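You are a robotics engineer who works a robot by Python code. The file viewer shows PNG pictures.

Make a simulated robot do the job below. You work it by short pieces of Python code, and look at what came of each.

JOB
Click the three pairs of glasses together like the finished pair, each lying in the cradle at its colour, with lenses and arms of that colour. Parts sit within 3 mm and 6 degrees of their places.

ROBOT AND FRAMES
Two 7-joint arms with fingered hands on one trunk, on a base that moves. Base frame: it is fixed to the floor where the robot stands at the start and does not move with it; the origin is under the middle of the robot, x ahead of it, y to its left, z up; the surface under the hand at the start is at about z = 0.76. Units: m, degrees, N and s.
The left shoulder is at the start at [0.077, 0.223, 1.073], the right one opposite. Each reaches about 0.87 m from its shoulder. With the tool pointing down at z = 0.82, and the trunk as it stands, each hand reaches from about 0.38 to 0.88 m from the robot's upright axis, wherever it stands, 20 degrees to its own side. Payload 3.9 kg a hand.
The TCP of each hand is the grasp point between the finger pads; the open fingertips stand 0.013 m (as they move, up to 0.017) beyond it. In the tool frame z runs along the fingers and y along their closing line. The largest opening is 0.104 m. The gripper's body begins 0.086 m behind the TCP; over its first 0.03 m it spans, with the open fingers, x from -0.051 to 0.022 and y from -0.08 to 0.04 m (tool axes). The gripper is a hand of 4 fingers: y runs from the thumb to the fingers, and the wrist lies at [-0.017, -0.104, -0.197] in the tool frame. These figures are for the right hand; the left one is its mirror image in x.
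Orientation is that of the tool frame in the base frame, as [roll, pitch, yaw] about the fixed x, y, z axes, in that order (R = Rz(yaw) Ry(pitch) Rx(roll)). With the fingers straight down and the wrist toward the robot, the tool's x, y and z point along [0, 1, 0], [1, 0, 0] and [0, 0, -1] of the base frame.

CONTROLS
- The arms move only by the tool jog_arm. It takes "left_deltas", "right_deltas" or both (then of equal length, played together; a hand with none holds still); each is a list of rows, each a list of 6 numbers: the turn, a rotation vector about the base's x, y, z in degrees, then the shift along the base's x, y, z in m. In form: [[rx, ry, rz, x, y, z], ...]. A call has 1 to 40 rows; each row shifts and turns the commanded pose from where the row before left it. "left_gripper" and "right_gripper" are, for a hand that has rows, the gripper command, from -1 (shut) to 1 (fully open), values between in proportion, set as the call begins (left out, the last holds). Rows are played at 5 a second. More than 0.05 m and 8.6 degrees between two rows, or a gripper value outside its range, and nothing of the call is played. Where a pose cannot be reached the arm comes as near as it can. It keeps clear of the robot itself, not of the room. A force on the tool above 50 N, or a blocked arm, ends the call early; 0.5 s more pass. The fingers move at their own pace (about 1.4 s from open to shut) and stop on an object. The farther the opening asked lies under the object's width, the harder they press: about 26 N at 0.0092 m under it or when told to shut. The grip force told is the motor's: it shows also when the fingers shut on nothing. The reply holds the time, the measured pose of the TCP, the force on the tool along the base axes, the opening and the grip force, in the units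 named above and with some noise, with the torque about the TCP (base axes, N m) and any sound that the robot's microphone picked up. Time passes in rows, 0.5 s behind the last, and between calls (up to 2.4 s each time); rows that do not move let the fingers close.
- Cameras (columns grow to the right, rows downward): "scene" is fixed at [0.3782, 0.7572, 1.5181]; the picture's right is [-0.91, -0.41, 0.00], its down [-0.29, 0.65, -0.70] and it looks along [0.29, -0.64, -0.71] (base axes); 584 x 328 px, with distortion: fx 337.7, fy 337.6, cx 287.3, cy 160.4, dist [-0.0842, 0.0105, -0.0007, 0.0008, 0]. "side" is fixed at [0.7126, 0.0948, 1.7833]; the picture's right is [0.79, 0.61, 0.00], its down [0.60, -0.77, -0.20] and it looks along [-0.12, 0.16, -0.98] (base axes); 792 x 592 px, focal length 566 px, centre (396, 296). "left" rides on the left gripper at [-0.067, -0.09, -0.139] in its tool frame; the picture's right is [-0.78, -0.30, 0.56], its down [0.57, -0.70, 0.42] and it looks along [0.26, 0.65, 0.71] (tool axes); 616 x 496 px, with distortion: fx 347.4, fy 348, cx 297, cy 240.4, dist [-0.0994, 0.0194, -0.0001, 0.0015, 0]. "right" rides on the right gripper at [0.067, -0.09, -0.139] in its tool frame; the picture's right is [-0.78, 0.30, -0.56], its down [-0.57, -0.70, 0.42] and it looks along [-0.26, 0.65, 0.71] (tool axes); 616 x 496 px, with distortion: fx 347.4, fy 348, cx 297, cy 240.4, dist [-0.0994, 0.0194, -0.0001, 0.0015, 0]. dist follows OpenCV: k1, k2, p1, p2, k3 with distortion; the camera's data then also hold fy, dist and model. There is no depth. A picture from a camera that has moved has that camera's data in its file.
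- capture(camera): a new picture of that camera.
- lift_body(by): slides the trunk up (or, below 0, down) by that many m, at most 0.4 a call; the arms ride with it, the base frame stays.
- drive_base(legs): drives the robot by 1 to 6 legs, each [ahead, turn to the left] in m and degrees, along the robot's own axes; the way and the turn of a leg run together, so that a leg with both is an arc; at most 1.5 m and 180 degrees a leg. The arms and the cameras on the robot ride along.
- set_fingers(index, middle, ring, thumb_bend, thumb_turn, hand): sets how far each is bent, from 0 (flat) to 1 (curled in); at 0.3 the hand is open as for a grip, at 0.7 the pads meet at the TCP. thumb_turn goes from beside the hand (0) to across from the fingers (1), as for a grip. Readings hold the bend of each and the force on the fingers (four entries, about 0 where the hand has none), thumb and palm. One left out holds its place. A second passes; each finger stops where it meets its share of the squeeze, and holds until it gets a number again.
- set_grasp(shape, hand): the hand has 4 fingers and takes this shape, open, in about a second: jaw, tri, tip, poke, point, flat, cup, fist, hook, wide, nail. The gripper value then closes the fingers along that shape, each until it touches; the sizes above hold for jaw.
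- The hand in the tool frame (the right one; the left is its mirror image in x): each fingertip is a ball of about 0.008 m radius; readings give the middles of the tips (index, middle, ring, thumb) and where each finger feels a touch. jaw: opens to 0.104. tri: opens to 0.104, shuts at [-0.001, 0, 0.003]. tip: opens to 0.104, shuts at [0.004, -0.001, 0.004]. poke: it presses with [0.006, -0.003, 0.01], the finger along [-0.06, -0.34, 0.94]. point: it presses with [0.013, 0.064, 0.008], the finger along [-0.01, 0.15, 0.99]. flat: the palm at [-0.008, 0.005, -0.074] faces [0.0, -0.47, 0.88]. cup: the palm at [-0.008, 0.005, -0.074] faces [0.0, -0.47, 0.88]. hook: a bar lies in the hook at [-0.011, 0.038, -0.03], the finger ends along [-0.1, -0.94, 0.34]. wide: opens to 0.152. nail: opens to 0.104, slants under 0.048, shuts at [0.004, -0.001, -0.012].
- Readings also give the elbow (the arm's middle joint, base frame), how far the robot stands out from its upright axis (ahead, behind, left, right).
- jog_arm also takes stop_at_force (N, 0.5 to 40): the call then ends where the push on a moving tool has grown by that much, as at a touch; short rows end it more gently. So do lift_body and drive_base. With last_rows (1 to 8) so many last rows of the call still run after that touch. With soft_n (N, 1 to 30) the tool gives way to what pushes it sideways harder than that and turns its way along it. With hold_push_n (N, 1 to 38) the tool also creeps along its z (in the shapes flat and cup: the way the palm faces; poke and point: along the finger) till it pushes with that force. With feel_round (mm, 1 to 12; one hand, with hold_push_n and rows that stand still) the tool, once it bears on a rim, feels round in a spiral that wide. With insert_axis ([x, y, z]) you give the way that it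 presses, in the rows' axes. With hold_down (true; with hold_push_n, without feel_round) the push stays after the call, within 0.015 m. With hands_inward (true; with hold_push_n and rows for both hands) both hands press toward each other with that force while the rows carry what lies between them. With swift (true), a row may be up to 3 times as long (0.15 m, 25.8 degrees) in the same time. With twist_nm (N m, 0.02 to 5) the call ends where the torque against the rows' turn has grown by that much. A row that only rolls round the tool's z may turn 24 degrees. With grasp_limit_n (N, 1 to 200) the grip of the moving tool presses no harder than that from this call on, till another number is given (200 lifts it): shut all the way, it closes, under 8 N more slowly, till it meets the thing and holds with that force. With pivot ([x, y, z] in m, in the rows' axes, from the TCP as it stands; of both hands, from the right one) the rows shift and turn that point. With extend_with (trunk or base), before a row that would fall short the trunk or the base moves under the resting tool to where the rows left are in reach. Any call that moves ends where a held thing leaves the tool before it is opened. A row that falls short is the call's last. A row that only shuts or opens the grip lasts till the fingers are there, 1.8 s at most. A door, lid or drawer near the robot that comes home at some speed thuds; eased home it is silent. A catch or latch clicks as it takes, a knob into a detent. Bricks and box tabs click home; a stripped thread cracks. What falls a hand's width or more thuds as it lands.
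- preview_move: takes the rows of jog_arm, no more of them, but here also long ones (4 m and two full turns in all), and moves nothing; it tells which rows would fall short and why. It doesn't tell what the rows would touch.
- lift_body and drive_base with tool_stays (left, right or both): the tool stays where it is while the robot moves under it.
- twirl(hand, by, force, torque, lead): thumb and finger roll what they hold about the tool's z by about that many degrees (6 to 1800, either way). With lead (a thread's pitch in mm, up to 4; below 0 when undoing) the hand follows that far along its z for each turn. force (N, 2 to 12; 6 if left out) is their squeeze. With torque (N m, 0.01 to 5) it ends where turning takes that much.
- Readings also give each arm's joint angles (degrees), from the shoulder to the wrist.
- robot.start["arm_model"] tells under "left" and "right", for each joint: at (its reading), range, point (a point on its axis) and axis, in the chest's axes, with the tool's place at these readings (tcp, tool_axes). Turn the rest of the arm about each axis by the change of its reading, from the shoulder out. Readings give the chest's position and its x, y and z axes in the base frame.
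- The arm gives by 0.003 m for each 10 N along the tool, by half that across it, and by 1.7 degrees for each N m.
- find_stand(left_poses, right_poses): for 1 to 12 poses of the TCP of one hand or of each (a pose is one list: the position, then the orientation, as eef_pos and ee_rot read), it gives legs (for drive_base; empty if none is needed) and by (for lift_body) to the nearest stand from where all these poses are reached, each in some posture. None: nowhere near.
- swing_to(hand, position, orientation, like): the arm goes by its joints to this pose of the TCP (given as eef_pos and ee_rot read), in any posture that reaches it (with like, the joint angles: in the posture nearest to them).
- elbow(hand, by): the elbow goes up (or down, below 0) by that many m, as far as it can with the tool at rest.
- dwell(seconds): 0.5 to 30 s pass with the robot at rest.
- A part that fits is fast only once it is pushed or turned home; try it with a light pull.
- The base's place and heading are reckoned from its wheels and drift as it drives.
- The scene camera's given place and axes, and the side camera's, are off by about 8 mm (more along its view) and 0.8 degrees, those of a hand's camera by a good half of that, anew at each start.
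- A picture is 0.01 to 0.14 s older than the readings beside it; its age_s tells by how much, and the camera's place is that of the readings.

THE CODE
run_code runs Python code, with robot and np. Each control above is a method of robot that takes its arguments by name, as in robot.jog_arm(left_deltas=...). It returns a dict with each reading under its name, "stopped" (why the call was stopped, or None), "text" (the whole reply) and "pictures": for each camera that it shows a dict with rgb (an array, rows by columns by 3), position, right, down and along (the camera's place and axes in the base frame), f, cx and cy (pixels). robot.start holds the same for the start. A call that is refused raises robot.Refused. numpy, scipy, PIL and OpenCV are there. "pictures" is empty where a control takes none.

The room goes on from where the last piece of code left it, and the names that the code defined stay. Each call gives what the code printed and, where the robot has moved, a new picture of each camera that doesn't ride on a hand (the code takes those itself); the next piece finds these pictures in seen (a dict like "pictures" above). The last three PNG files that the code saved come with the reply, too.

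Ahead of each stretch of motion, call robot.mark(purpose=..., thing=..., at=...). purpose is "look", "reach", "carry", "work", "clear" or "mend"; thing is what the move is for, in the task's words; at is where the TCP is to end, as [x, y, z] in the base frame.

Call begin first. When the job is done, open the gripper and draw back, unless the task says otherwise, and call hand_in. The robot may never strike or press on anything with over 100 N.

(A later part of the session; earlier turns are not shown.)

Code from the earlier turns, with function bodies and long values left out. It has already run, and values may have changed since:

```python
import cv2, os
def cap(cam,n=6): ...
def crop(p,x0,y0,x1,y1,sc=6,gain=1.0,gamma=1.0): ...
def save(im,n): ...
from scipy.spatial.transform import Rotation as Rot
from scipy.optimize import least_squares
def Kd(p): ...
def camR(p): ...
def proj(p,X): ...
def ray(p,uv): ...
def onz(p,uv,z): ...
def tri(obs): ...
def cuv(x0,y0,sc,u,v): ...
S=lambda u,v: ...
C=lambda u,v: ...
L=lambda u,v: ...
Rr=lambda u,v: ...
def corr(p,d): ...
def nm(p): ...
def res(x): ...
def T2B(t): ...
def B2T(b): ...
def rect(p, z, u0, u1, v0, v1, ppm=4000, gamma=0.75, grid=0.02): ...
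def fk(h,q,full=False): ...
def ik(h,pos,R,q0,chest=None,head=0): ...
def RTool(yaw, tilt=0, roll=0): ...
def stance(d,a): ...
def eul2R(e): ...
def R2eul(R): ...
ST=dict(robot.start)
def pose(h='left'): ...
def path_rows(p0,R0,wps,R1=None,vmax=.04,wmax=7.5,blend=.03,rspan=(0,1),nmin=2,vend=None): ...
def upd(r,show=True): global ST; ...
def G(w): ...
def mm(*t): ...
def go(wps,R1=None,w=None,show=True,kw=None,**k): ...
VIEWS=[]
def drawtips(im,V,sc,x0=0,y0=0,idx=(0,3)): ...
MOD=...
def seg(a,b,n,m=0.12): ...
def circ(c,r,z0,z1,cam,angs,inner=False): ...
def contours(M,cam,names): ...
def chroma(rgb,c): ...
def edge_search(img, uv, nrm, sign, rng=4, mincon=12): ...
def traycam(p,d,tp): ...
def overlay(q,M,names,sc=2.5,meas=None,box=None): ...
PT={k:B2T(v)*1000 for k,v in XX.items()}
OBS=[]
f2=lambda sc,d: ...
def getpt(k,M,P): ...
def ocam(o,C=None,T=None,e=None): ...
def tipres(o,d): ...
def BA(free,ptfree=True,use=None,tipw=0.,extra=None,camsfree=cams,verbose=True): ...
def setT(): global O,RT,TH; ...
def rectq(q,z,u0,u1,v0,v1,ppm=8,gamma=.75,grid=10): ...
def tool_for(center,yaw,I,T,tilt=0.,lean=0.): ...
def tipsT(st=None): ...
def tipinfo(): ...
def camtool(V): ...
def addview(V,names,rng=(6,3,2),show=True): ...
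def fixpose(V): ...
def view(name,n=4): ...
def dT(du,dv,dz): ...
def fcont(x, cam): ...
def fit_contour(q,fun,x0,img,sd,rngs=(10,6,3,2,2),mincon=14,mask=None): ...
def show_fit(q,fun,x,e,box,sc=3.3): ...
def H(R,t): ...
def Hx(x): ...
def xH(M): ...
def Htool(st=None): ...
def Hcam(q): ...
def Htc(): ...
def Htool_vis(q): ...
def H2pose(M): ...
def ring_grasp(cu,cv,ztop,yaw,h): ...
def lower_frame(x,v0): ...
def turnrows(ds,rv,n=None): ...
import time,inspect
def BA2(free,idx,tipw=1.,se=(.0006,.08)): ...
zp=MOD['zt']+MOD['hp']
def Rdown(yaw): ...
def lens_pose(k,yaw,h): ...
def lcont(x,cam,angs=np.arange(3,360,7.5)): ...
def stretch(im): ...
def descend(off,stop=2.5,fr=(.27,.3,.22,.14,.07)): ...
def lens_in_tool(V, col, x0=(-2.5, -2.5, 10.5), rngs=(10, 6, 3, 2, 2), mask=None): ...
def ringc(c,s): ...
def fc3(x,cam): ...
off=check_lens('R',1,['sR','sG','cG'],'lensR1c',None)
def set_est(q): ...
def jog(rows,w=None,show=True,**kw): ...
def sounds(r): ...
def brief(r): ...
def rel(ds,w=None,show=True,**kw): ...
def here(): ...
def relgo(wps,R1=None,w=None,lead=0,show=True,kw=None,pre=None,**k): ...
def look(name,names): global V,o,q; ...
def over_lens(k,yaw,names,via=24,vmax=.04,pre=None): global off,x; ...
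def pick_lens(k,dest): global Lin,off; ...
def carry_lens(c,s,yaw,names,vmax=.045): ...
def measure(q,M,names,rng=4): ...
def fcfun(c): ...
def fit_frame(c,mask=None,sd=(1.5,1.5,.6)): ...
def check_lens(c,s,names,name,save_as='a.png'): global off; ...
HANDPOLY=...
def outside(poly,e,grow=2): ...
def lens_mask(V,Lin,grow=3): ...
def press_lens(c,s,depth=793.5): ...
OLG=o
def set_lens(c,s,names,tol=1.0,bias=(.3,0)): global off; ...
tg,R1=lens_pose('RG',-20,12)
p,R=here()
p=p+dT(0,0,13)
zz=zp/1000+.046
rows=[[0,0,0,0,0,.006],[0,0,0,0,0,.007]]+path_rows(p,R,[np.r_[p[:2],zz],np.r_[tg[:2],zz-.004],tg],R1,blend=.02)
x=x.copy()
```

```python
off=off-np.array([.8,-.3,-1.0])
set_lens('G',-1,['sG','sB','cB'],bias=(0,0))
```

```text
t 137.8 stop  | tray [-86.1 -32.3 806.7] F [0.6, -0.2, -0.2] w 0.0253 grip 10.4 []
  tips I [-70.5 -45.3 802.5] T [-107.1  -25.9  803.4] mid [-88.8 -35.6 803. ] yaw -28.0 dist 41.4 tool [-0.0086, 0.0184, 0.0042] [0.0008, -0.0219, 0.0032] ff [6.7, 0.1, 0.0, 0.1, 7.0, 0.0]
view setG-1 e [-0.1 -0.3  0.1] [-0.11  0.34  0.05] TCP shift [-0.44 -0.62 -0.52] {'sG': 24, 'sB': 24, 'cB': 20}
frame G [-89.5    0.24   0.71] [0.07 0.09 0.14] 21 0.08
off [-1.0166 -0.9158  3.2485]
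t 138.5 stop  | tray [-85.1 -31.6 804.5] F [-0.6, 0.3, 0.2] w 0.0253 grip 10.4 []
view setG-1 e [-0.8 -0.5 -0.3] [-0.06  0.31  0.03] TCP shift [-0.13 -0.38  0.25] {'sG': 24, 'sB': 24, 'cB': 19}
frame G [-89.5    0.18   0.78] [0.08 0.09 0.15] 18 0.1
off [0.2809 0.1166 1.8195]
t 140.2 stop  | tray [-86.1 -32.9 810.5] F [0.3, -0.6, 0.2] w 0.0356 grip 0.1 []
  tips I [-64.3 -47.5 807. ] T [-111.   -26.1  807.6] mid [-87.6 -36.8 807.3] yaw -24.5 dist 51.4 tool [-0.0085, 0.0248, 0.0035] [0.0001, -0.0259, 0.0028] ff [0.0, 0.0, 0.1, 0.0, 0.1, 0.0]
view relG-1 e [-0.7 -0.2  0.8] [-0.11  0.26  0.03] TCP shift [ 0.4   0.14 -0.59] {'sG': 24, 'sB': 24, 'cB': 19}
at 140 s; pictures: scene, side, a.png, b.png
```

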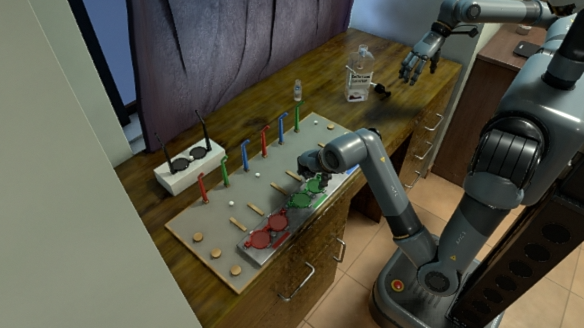

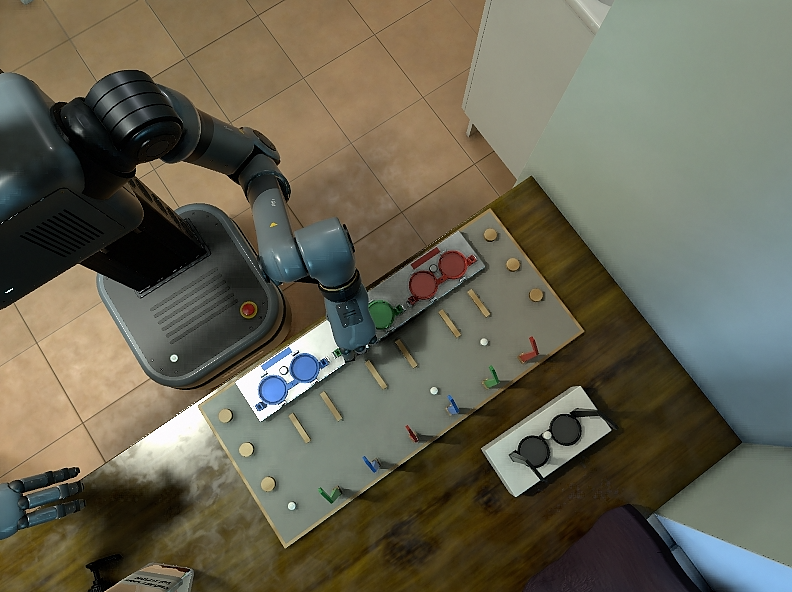

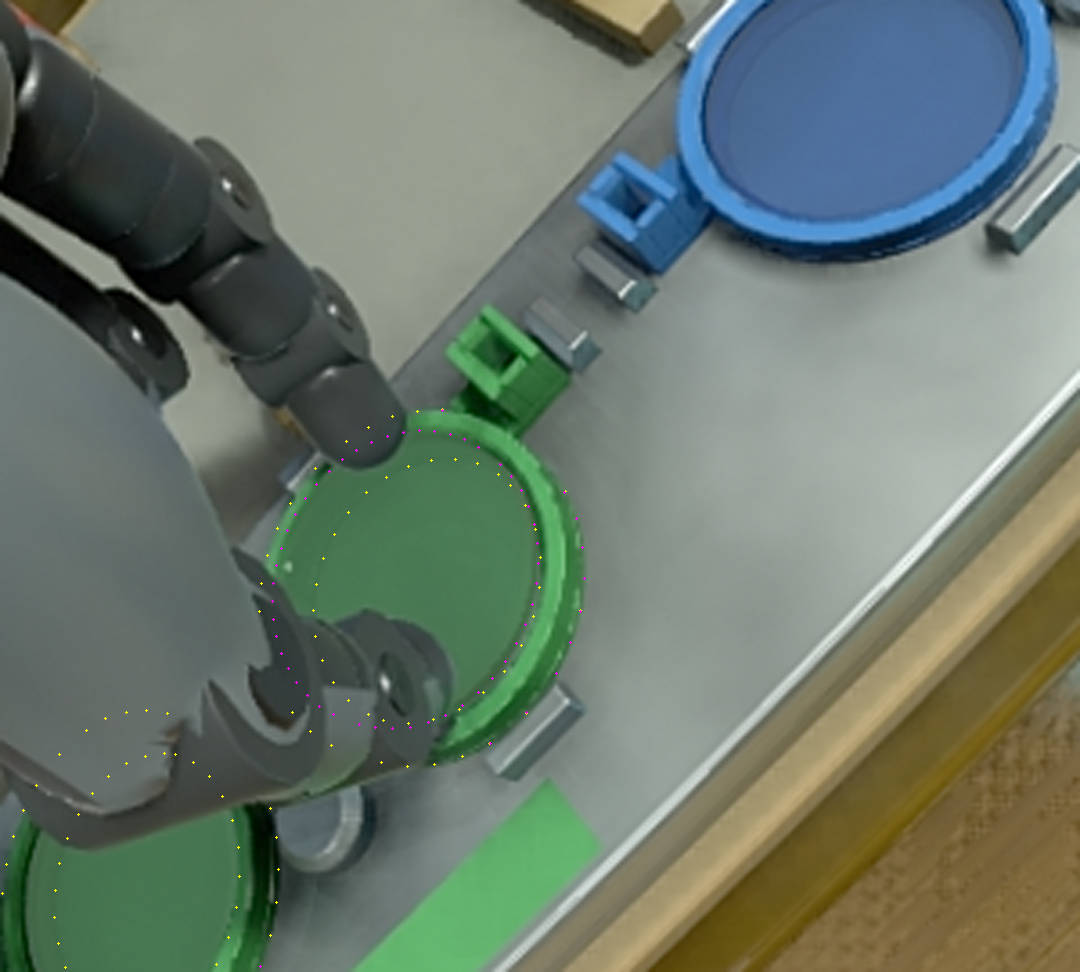

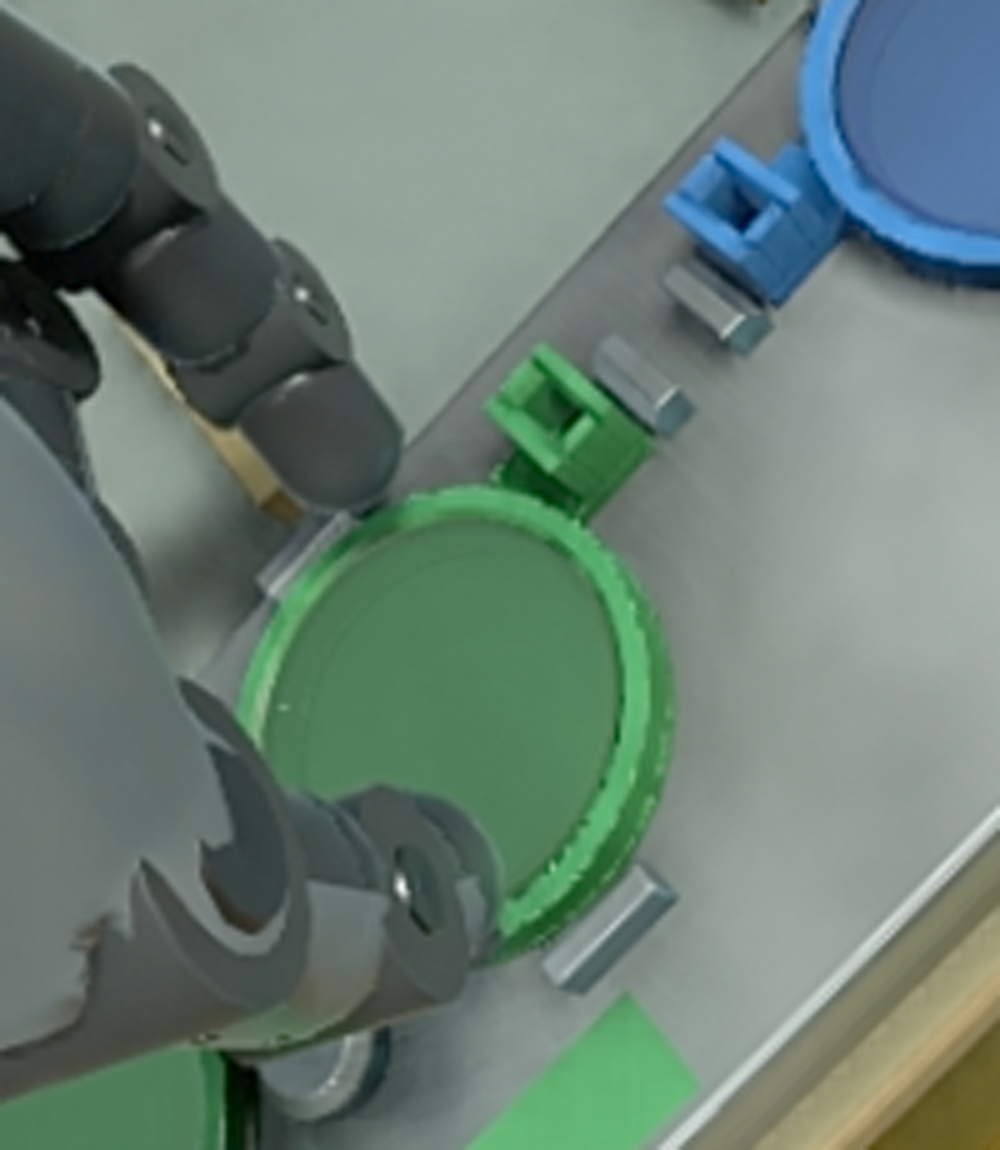

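```python
ok=press_lens('G',-1); print(ok)
vv={v['name']:v for v in VIEWS}; oo={o_['p'].get('name'):o_ for o_ in OBS}; oo['overLG']=OLG
def around(o_,X,h=22,sc=12,gamma=.8):
    q_=ocam(o_); uv=proj(q_,X)[0]; x0,y0=int(uv[0]-h),int(uv[1]-h)
    im=np.zeros((2*h*sc,2*h*sc,3),np.uint8); c=crop(q_,max(x0,0),max(y0,0),x0+2*h,y0+2*h,sc,gamma=gamma); im[:c.shape[0],:c.shape[1]]=c; return im
print({k:np.round(PT[k],1) for k in('w1','w2','w3')})
w1,w2,w3=[np.r_[PT[k][:2],775] for k in('w1','w2','w3')]
save(np.vstack([np.hstack([around(oo['overLG'],w1),around(oo['overG2'],w1),around(oo['overG2'],w2)]),np.hstack([around(oo['overCG'],w2),around(oo['overR'],w3),around(oo['overG'],w2)])]),'a.png')
save(np.hstack([crop(vv['overG2'],150,0,450,170,3.6,gamma=.7)]),'b.png')
save(crop(vv['overCR'],150,20,300,160,9,gamma=.6),'c.png')
```

```text
t 142.8 stop stopped in row 10 (left hand): the force on the tool changed by as muc | tray [-81.9 -30.4 804.7] F [2.4, 0.7, 2.9] w 0.0056 grip 0.0 ['heard: snap']
  tips I [-75.7 -40.6 801.1] T [-91.5 -28.3 803.4] mid [-83.6 -34.5 802.2] yaw -37.9 dist 20.1 tool [-0.0083, 0.0086, 0.0036] [-0.0005, -0.0098, 0.0013] ff [2.7, 0.1, 0.0, 0.0, 0.5, 0.0]
True
{'w1': array([ 55.5, 159.6, 779.6]), 'w2': array([ 74.7,  36.1, 779.1]), 'w3': array([  93.6, -275.1,  779.5])}
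at 143 s; pictures: scene, side, a.png, b.png, c.png
```

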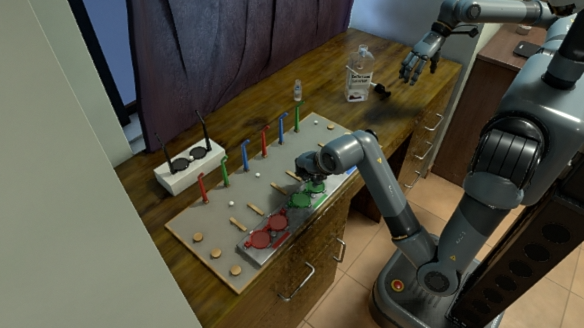

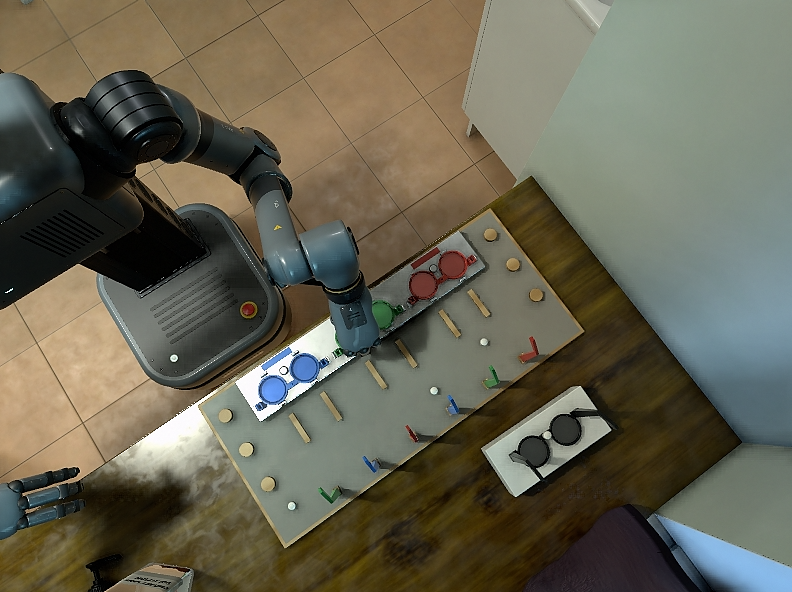

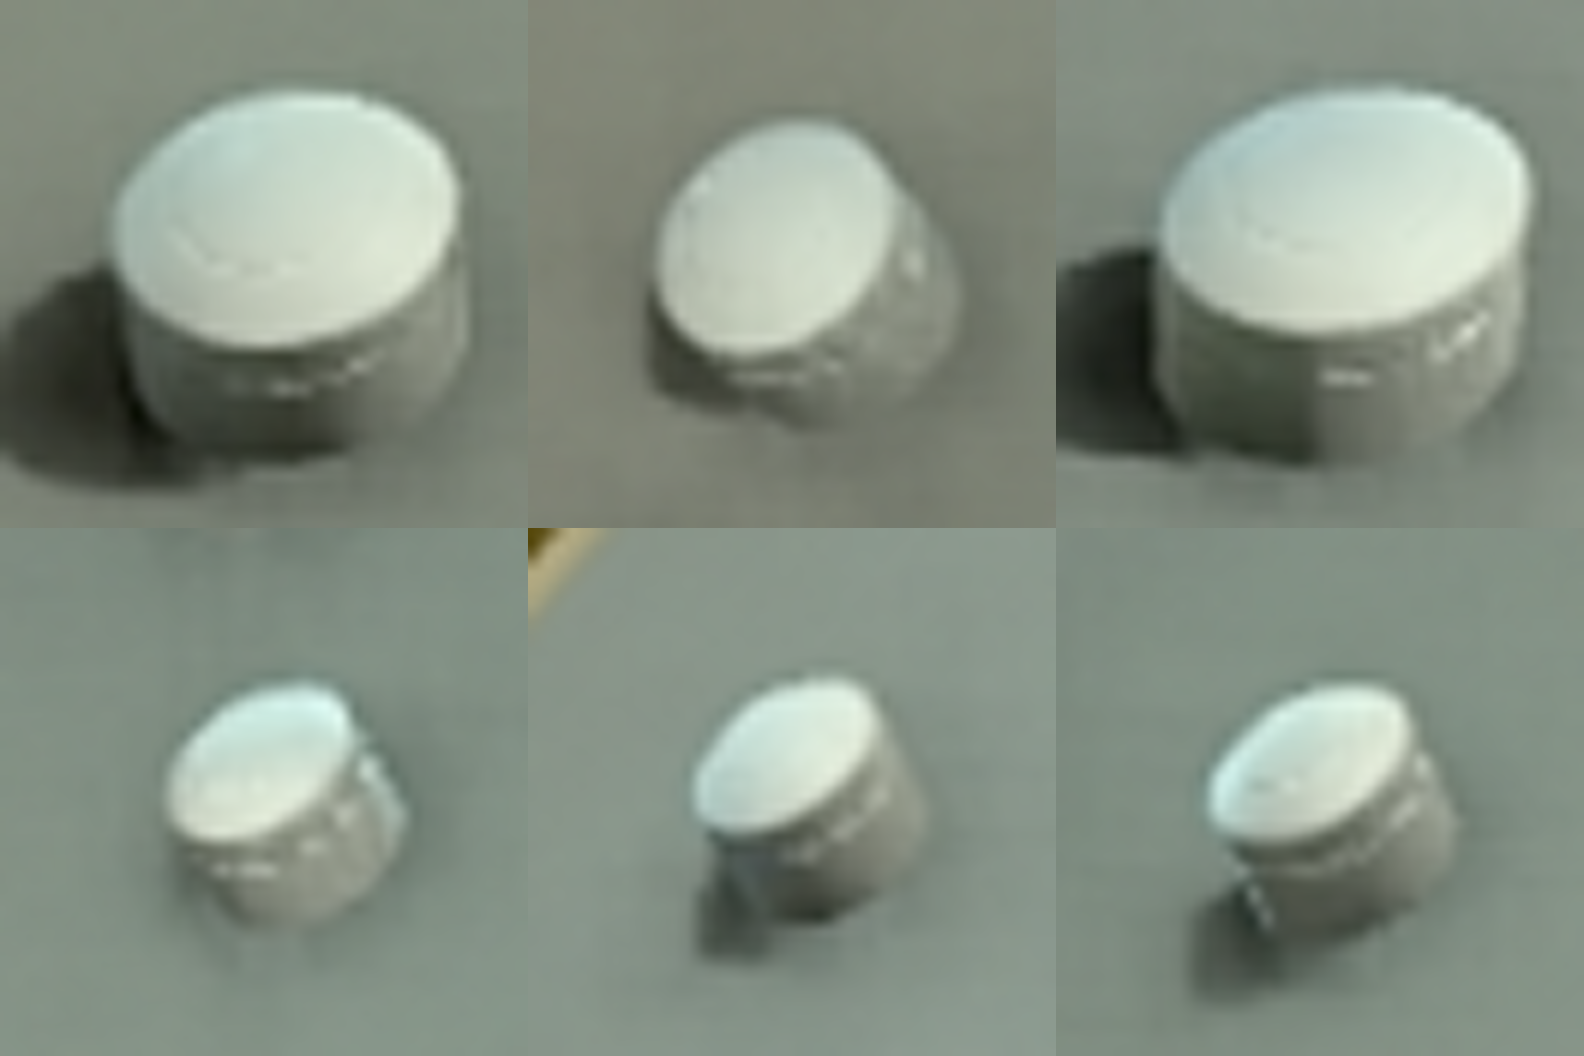

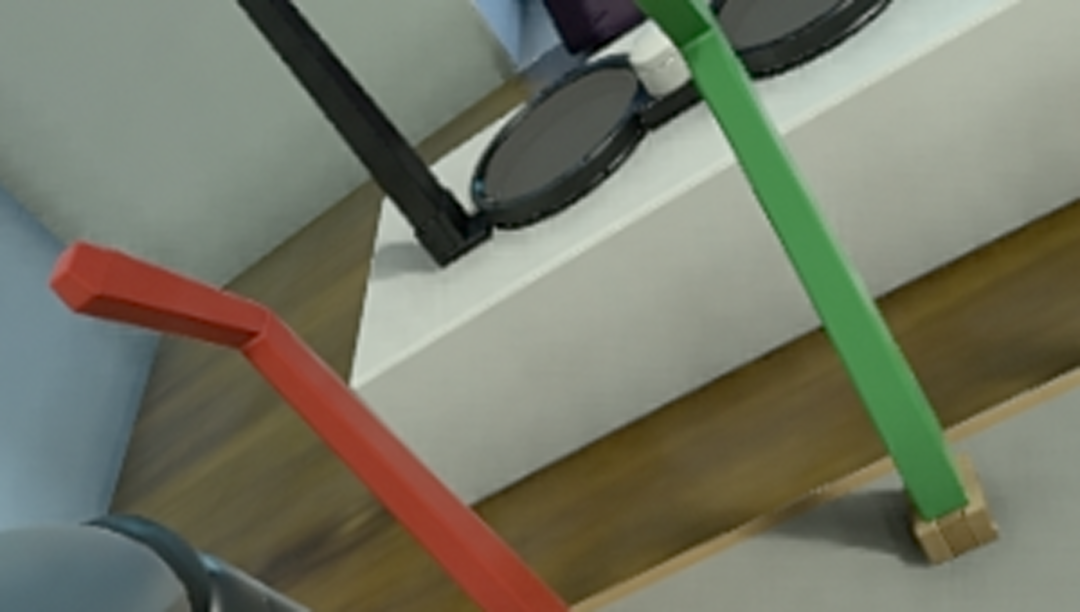

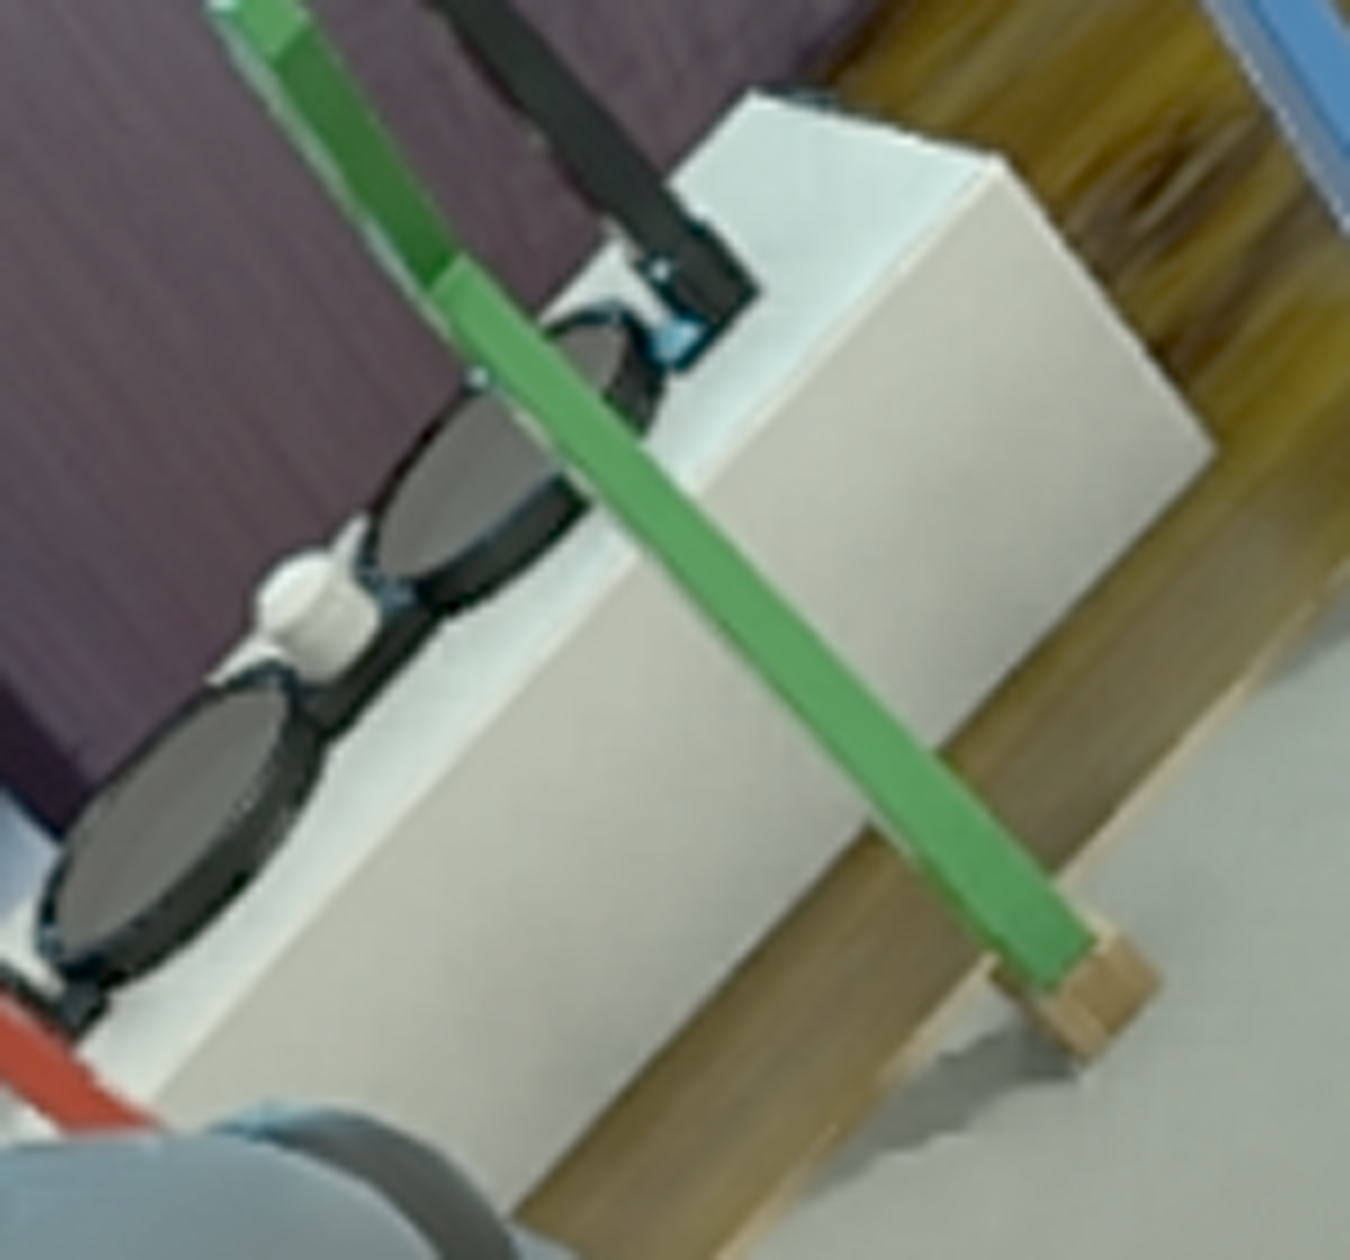

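```python
def lum(rgb): return rgb.astype(np.float32).mean(2)
def multi_fit(items,fun,x0,sd,rngs=(4,2,2),mincon=14):
    # items: (q,img,mask,key)
    x=np.array(x0,float); x0=x.copy(); sd=np.array(sd,float)
    for g in rngs:
        ms=[]
        for q_,img,mask,key in items:
            X,Tn,N,sg=fun(x,q_['position'],key); fr=(X-q_['position'])@q_['along']>.5*np.linalg.norm(X-q_['position'],axis=1)
            uv=proj(q_,X); t=proj(q_,X+.1*Tn)-uv; t/=np.linalg.norm(t,axis=1,keepdims=True); nr=np.c_[t[:,1],-t[:,0]]
            nr*=np.sign((nr*(proj(q_,X+.1*N)-uv)).sum(1))[:,None]; uv[~fr]=-100
            e,ok=edge_search(img,uv,nr,sg,g,mincon)
            if mask is not None: ok&=mask(e)
            ms.append((e,nr,ok))
        sc=max(.4,g/5)
        def f(x):
            a=np.concatenate([((proj(it[0],fun(x,it[0]['position'],it[3])[0][ok])-e[ok])*nr[ok]).sum(1)/sc for it,(e,nr,ok) in zip(items,ms) if ok.any()])
            return np.r_[np.sign(a)*np.sqrt(2*np.log1p(a*a/2)),(x-x0)/sd]
        s=least_squares(f,x); x=s.x
    return x,np.sqrt(np.diag(np.linalg.inv(s.jac.T@s.jac))),[e[ok] for e,nr,ok in ms],float(np.median(np.abs(s.fun[:-len(x)]))*sc)
HM=lambda e: outside(HANDPOLY,e)
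def wtop(x,cam,key):
    X,Tn=circ(x[2+2*key:4+2*key],x[1],x[0],x[0],cam,np.arange(0,360,15)); return X,Tn,np.c_[Tn[:,1],-Tn[:,0],0*Tn[:,0]],np.ones(len(X))
it=[]
for key,nms in enumerate([['overG2','overCG','overCR','inCR','hoverB','overG','overLG'],['overG2','overCG','inCG','overCR','overG','hoverB','liftB'],['overR','overCB','inCB','liftR','hoverB']]):
    for n in nms: it.append((ocam(oo[n]),lum(oo[n]['p']['rgb']),HM,key))
xw,sd,es,m=multi_fit(it,wtop,[778.8,6.5,55.5,159.6,74.7,36.1,93.6,-275.1],[3,2]+[3]*6,mincon=20); print(xw,sd,m,[len(e) for e in es])
# arms
def frustum_sil(A,B,cam,n=10,m=(.08,.92)):
    # A,B: 4 corners (ccw from above) at both ends; the two long silhouette edges
    c=(A.mean(0)+B.mean(0))/2; vis=[]
    for i in range(4):
        j=(i+1)%4; nn=np.cross(A[j]-A[i],B[i]-A[i]); nn*=np.sign(nn@((A[i]+A[j])/2-A.mean(0))); vis.append(nn@(cam-A[i])>0)
    ax=B.mean(0)-A.mean(0); side=np.cross(ax,c-cam); side/=np.linalg.norm(side)
    sc=[((A[i]+B[i])/2-cam)@side/np.linalg.norm((A[i]+B[i])/2-cam) for i in range(4)]
    X=[];Tn=[];N=[]
    for i,s in ((int(np.argmax(sc)),1),(int(np.argmin(sc)),-1)):
        t=np.linspace(m[0],m[1],n)[:,None]; X.append(A[i]+t*(B[i]-A[i])); d=(B[i]-A[i])/np.linalg.norm(B[i]-A[i]); Tn.append(np.tile(d,(n,1))); N.append(np.tile(s*side,(n,1)))
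    return np.vstack(X),np.vstack(Tn),np.vstack(N)
SQ=np.array([[1,1],[-1,1],[-1,-1],[1,-1.]])/2
AG=dict(a0=12.,b0=8.,a1=7.,b1=5.,L=100.,ang=40.,TL=36.,a2=7.,b2=5.,a3=9.,b3=5.)
AK=list(AG)
def arm_local(g):
    A=np.c_[SQ*[g['a0'],g['b0']],np.zeros(4)]; B=np.c_[SQ*[g['a1'],g['b1']],np.full(4,g['L'])]
    Rt=Rot.from_euler('y',-g['ang'],degrees=True).as_matrix()
    C_=np.c_[SQ*[g['a2'],g['b2']],np.zeros(4)]@Rt.T+[0,0,g['L']]; D=np.c_[SQ*[g['a3'],g['b3']],np.full(4,g['TL'])]@Rt.T+[0,0,g['L']]
    return A,B,C_,D
def arm_cont(pose6,cam,g=None,tip=True,m=(.06,.92)):
    M=Hx(pose6); A,B,C_,D=[p@M[:3,:3].T+M[:3,3] for p in arm_local(g or AG)]
    L_=[frustum_sil(A,B,cam,14,m)]+([frustum_sil(C_,D,cam,5,(.3,.85))] if tip else [])
    X,Tn,N=[np.vstack([l[i] for l in L_]) for i in range(3)]; return X,Tn,N,np.ones(len(X))
ARMS={'R1':199,'G2':119.5,'B3':40,'R4':-40,'B5':-119.5,'G6':-199}; AN=list(ARMS); ZS=MOD['zt']+8.5
def afun(x,cam,key):
    g=dict(zip(AK,x[:len(AK)])); a=x[len(AK)+5*key:len(AK)+5*key+5]
    return arm_cont([a[0],a[1],ZS,a[2],a[3],a[4]],cam,g)
it=[]
for n,o_ in list(oo.items())+[('L0',OBS[2]),('R0',OBS[3])]:
    if n in('afterdrive','hoverB','liftB','overCB','overR','overCR','overG','overCG','overG2','overLG','L0','R0'):
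        for key,a in enumerate(AN): it.append((ocam(o_),chroma(o_['p']['rgb'],a[0]),None if n=='R0' else HM,key))
x0=[AG[k] for k in AK]+sum([[118,ARMS[a],0,0,0] for a in AN],[])
t0=time.time()
xa,sd,es,m=multi_fit(it,afun,x0,[3,3,3,3,10,10,1,3,3,3,3]+[3,3,3,1.5,1.5]*6,rngs=(7,4,2),mincon=18); print(time.time()-t0)
print(dict(zip(AK,np.round(xa[:11],2))),np.round(sd[:11],2)); print(np.round(xa[11:].reshape(6,5),2),np.round(sd[11:16],2),m)
AG=dict(zip(AK,xa[:11])); AP={a:np.array([r_[0],r_[1],ZS,*r_[2:]]) for a,r_ in zip(AN,xa[11:].reshape(6,5))}
def draw_arm(im,q_,pose6,sc,x0=0,y0=0,g=None):
    M=Hx(pose6); P=[(proj(q_,p@M[:3,:3].T+M[:3,3])-[x0,y0]+.5)*sc for p in arm_local(g or AG)]
    if np.abs(np.array(P)).max()>6000: return im
    P=[p.astype(int) for p in P]
    for A,B in((P[0],P[1]),(P[2],P[3])):
        for i in range(4):
            for a,b in((A[i],B[i]),(A[i],A[(i+1)%4]),(B[i],B[(i+1)%4])): cv2.line(im,tuple(map(int,a)),tuple(map(int,b)),(255,255,0),1)
    return im
im=crop(vv['overG2'],150,0,616,220,3.6,gamma=.7); im2=crop(vv['hoverB'],150,0,616,220,3.6,gamma=.7)
for a in AN[:3]: draw_arm(im,ocam(oo['overG2']),AP[a],3.6,150,0)
for a in AN[3:]: draw_arm(im2,ocam(oo['hoverB']),AP[a],3.6,150,0)
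save(np.vstack([im,im2]),'a.png')
```

```text
[ 778.3669    6.391    55.8193  159.6255   74.9387   35.6432   93.3261 -275.6432] [0.0667 0.0212 0.0701 0.0518 0.0781 0.0431 0.1144 0.0811] 0.1785083002304606 [24, 3, 9, 6, 24, 11, 24, 24, 24, 24, 24, 24, 11, 0, 24, 24, 24, 24, 24]
157.66101598739624
{'a0': np.float64(13.11), 'b0': np.float64(8.36), 'a1': np.float64(8.43), 'b1': np.float64(4.23), 'L': np.float64(96.37), 'ang': np.float64(39.41), 'TL': np.float64(35.95), 'a2': np.float64(5.44), 'b2': np.float64(5.68), 'a3': np.float64(8.47), 'b3': np.float64(4.88)} [0.24 0.11 0.26 0.12 0.24 0.37 1.   0.35 0.27 0.27 0.21]
[[ 118.18  199.23   -0.01    0.21   -0.19]
 [ 118.35  119.75   -0.71    0.23   -0.05]
 [ 119.12   40.03    1.78    0.02   -0.15]
 [ 117.81  -40.22   -3.72    0.52    0.27]
 [ 119.07 -119.87    1.48    0.11   -0.01]
 [ 119.84 -200.46   -1.21   -0.35    0.03]] [0.17 0.09 0.42 0.14 0.08] 0.21821820366261493
at 143 s; pictures: a.png
```

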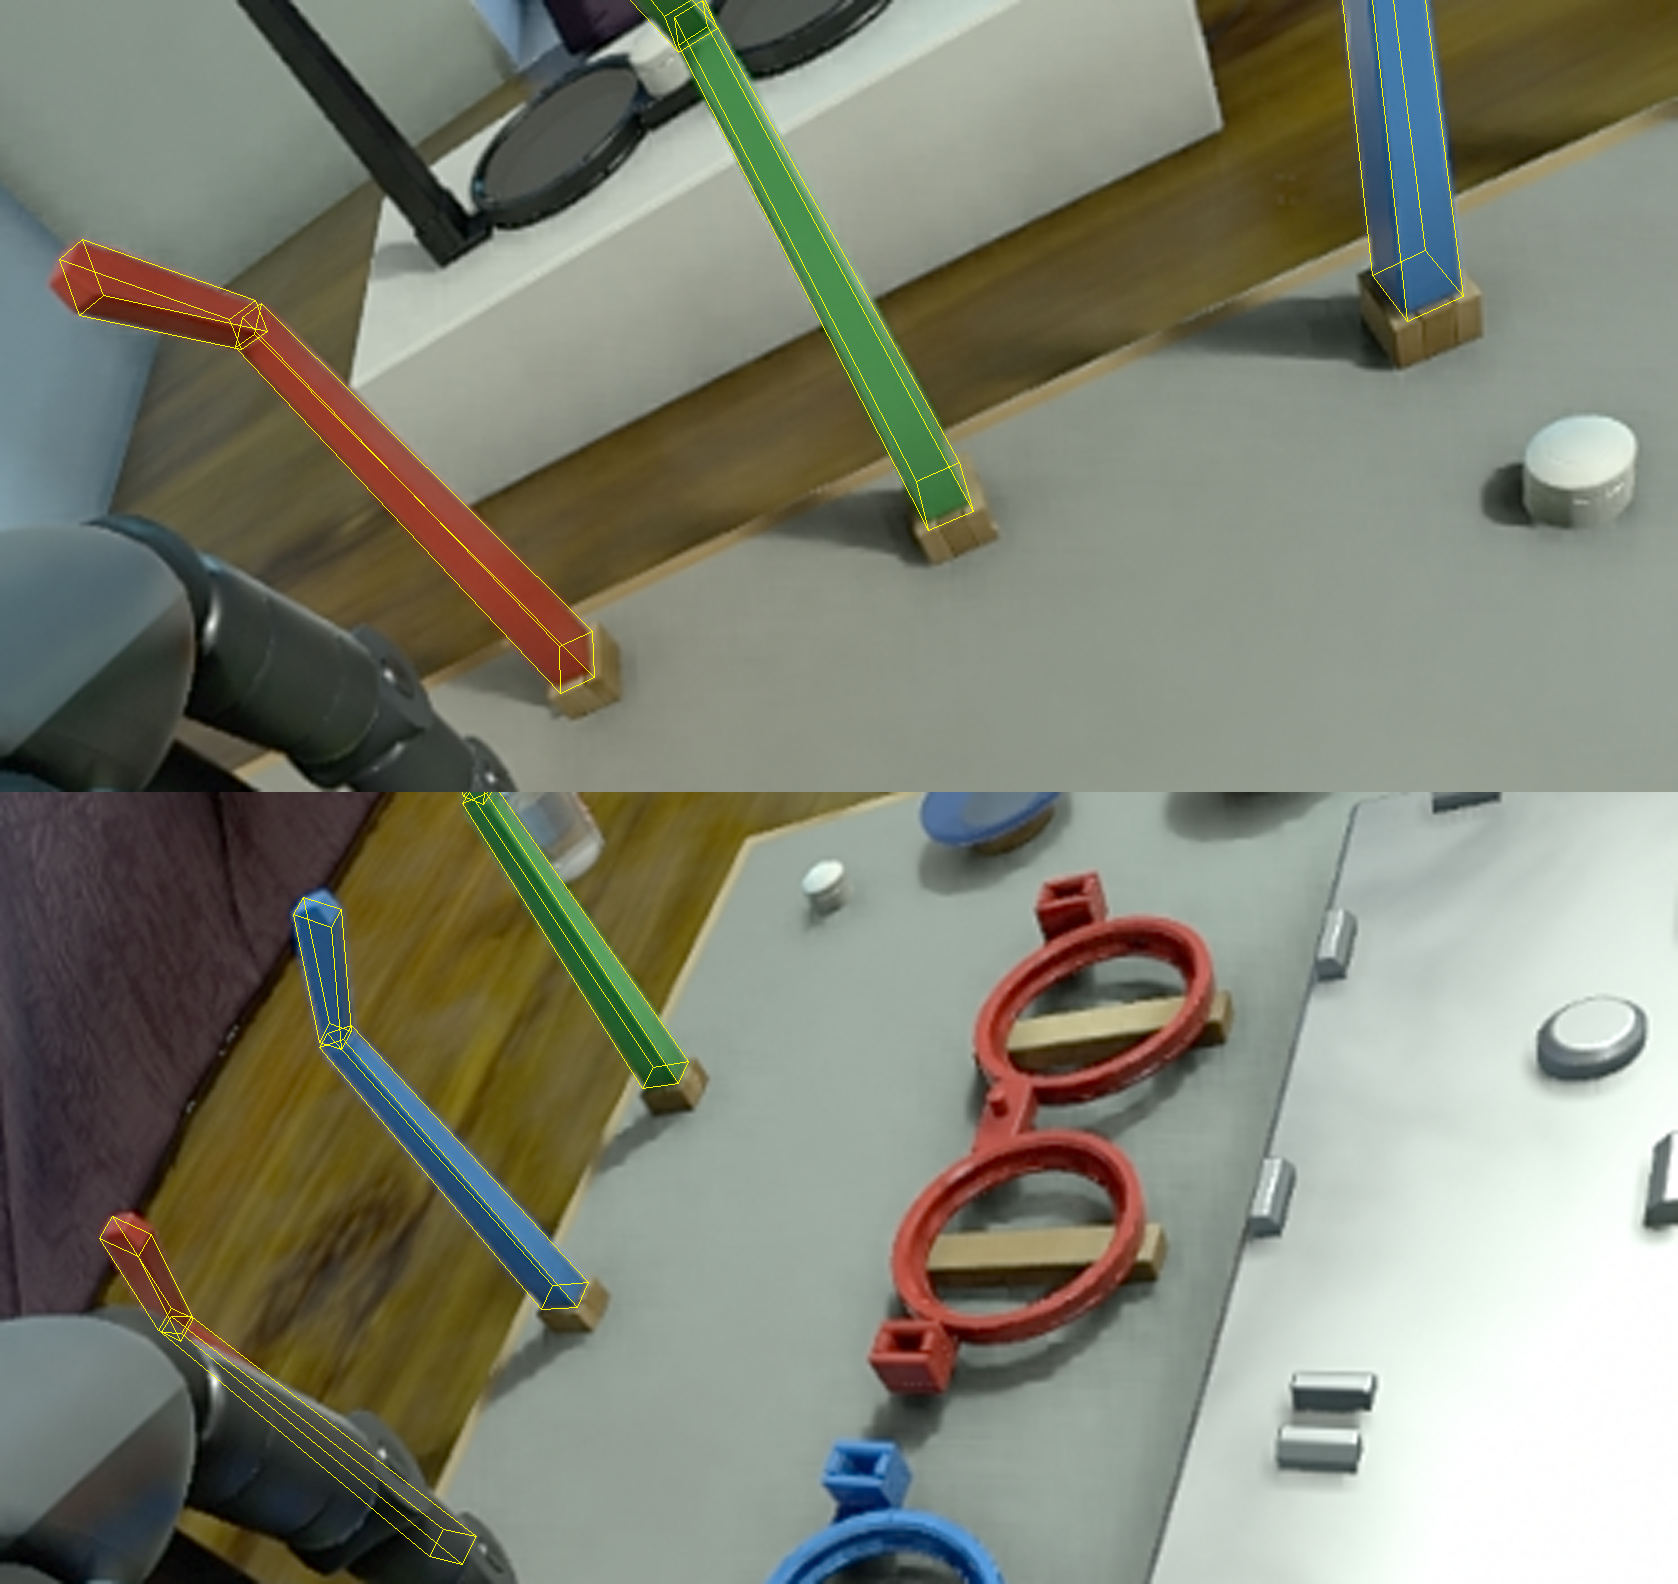

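```python
PR=cap('right',6); print(ST['right_eef_pos'])
oR=dict(p=PR,cam='right',ep=1,names=['sB','sG','sR','cB','cR'],pts={},meas={},e=OBS[3]['e'].copy())
def register(o,names,rng=(6,3,2),sd=(.004,.4)):
    for g in rng:
        o['meas']=measure(ocam(o),MOD,names,g); e0=o['e'].copy()
        def f(e):
            q=ocam(o,e=e); a=[]
            for nme,(X,_) in contours(MOD,q['position'],list(o['meas'])).items():
                ed,nr,ok=o['meas'][nme]; a.append(((proj(q,X[ok])-ed[ok])*nr[ok]).sum(1)/.4)
            a=np.concatenate(a); return np.r_[np.sign(a)*np.sqrt(2*np.log1p(a*a/2)),(e-e0)[:3]/sd[0],np.degrees((e-e0)[3:])/sd[1]]
        o['e']=least_squares(f,o['e'],x_scale=.001).x
    return ocam(o)
qR=register(oR,['sB','sG','cB','cR'],(4,2,2)); print(oR['e'],qR['position'])
im=crop(qR,190,0,480,230,5.5,gamma=.65)
for a in AN: draw_arm(im,qR,AP[a],5.5,190,0)
Ht=Htool()
for z in range(0,-161,-20):
    for y in range(-80,61,20):
        uv=(proj(qR,(Ht@[-10,y,z,1])[:3])[0]-[190,0]+.5)*5.5; cv2.circle(im,(int(uv[0]),int(uv[1])),2,(255,0,255) if y==0 else (0,255,255),-1)
save(im,'a.png')
```

```text
[0.3784, -0.321, 0.9324]
[ 0.0017 -0.0053  0.0098  0.0026 -0.0158  0.0122] [-216.0689 -605.1812 1065.7091]
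at 143 s; pictures: a.png
```

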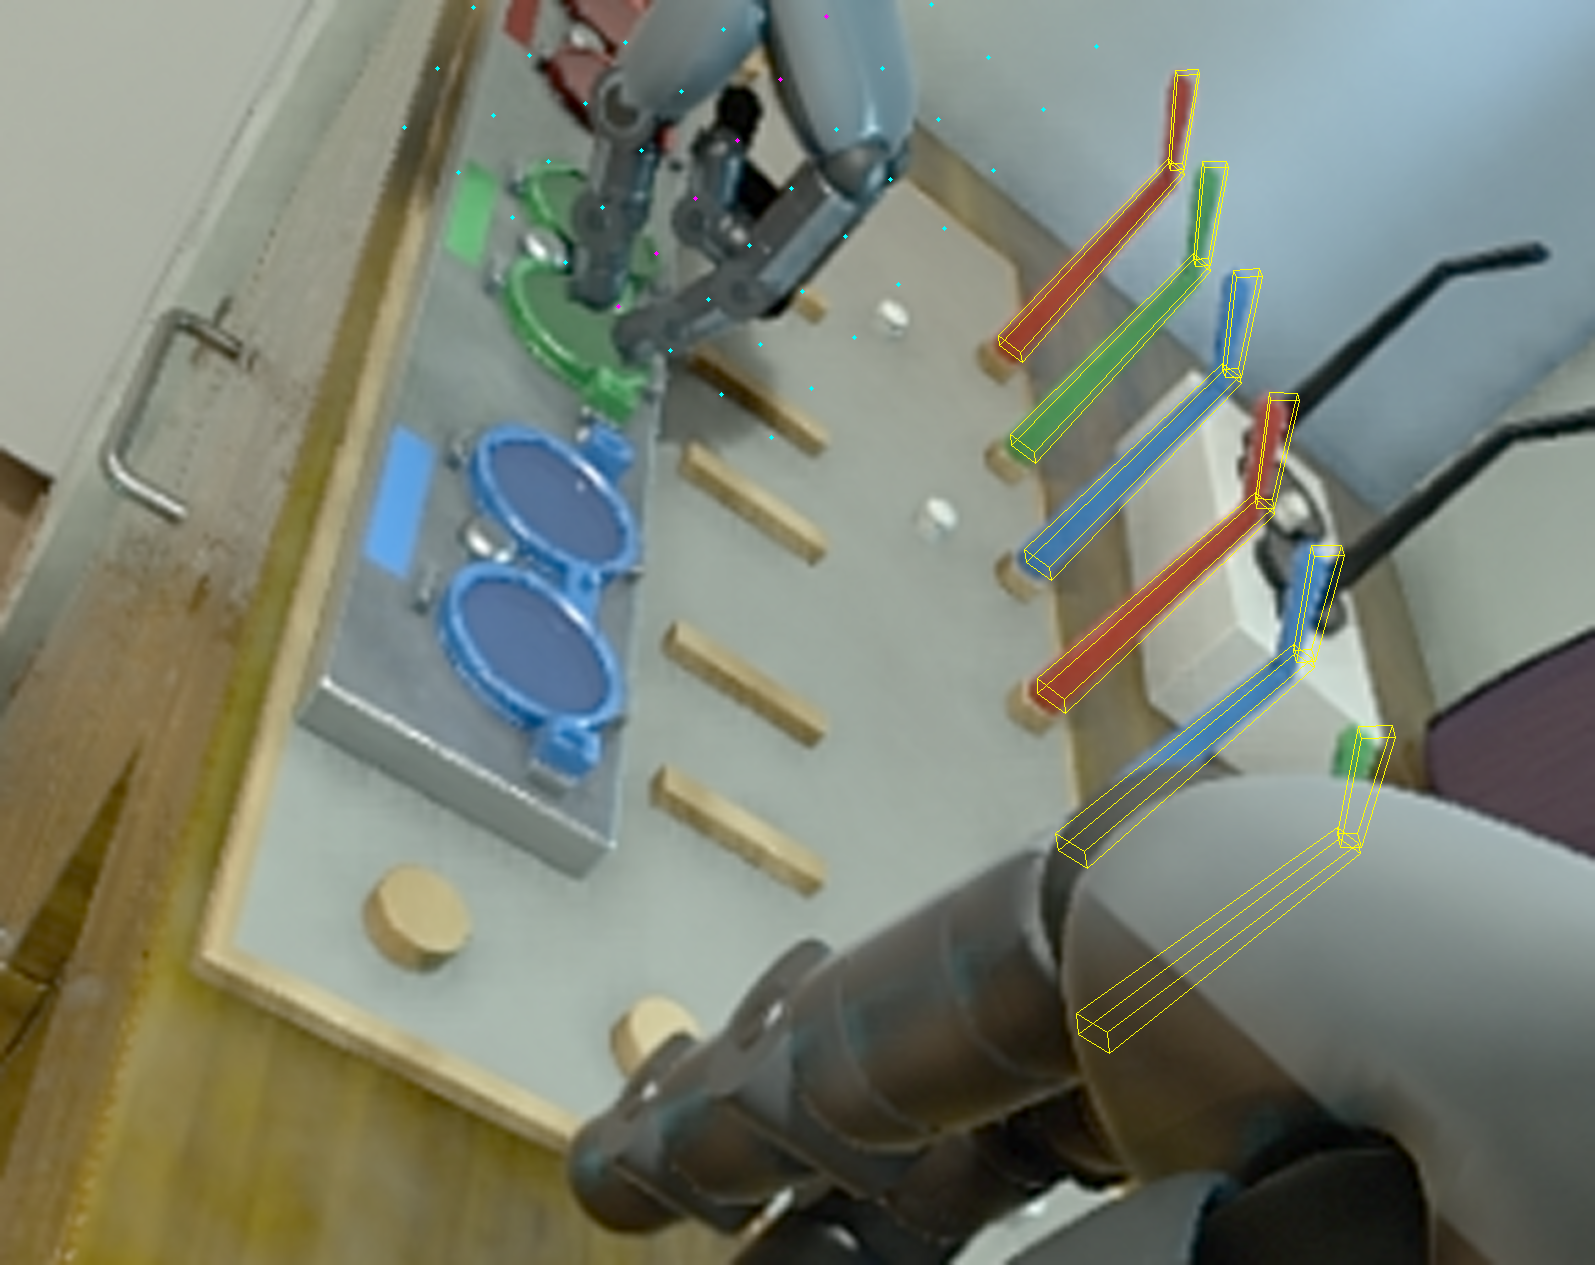

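```python
W={'w1':xw[2:4],'w2':xw[4:6],'w3':xw[6:8]}; ZW=xw[0]; RW=xw[1]; ZT=MOD['zt']
R1=Rdown(-15); tg=mm(*W['w3'],ZT+48)-R1@np.array([-4,-1.2,0])/1000; p,R=here()
robot.mark(purpose='reach',thing='nose piece',at=mm(*W['w3'],ZT).tolist())
wps=[p+dT(0,-5,30),mm(40,-262,830),tg]
print(robot.preview_move(left_deltas=path_rows(p,R,wps,R1,vmax=.04))['text'][:200])
r=relgo(wps,R1,vmax=.04,blend=.03)
r=upd(robot.set_grasp(shape='nail',hand='left')); tipinfo(); print(r['left_fingertips'])
V=view('nailopen'); save(crop(V,150,100,616,496,2.6,gamma=.7),'a.png')
```

```text
every row is in reach
left fingertips at the last pose, as now bent (base frame): [[0.681, -0.144, 0.812], [0.68, -0.121, 0.861], [0.687, -0.103, 0.869], [0.67, -0.128, 0.813]]
t 145.7 stop  | tray [  95.8 -271.4  815.1] F [-0.3, -1.0, 1.1] w 0.005 grip 0.0 []
  miss [ 0.2  0.7 -2.2] rows 12 joints [32.6, 12.6, -25.3, 99.3, 13.1, -86.0, 23.5]
t 146.7 stop  | tray [  95.5 -271.   815. ] F [-0.2, -0.9, 1.0] w 0.0944 grip 0.1 []
  tips I [ 145.5 -296.4  811.6] T [  39.2 -256.4  812.5] mid [  92.3 -276.4  812. ] yaw -20.6 dist 113.6 tool [-0.0118, 0.0548, 0.0037] [-0.0003, -0.0582, 0.0022] ff [0.1, 0.0, 0.0, 0.0, 0.0, 0.1]
[[-0.0118, 0.0548, 0.0037], [0.0104, -0.0041, -0.0456], [0.0302, -0.0065, -0.0535], [-0.0003, -0.0582, 0.0022]]
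at 147 s; pictures: scene, side, a.png
```

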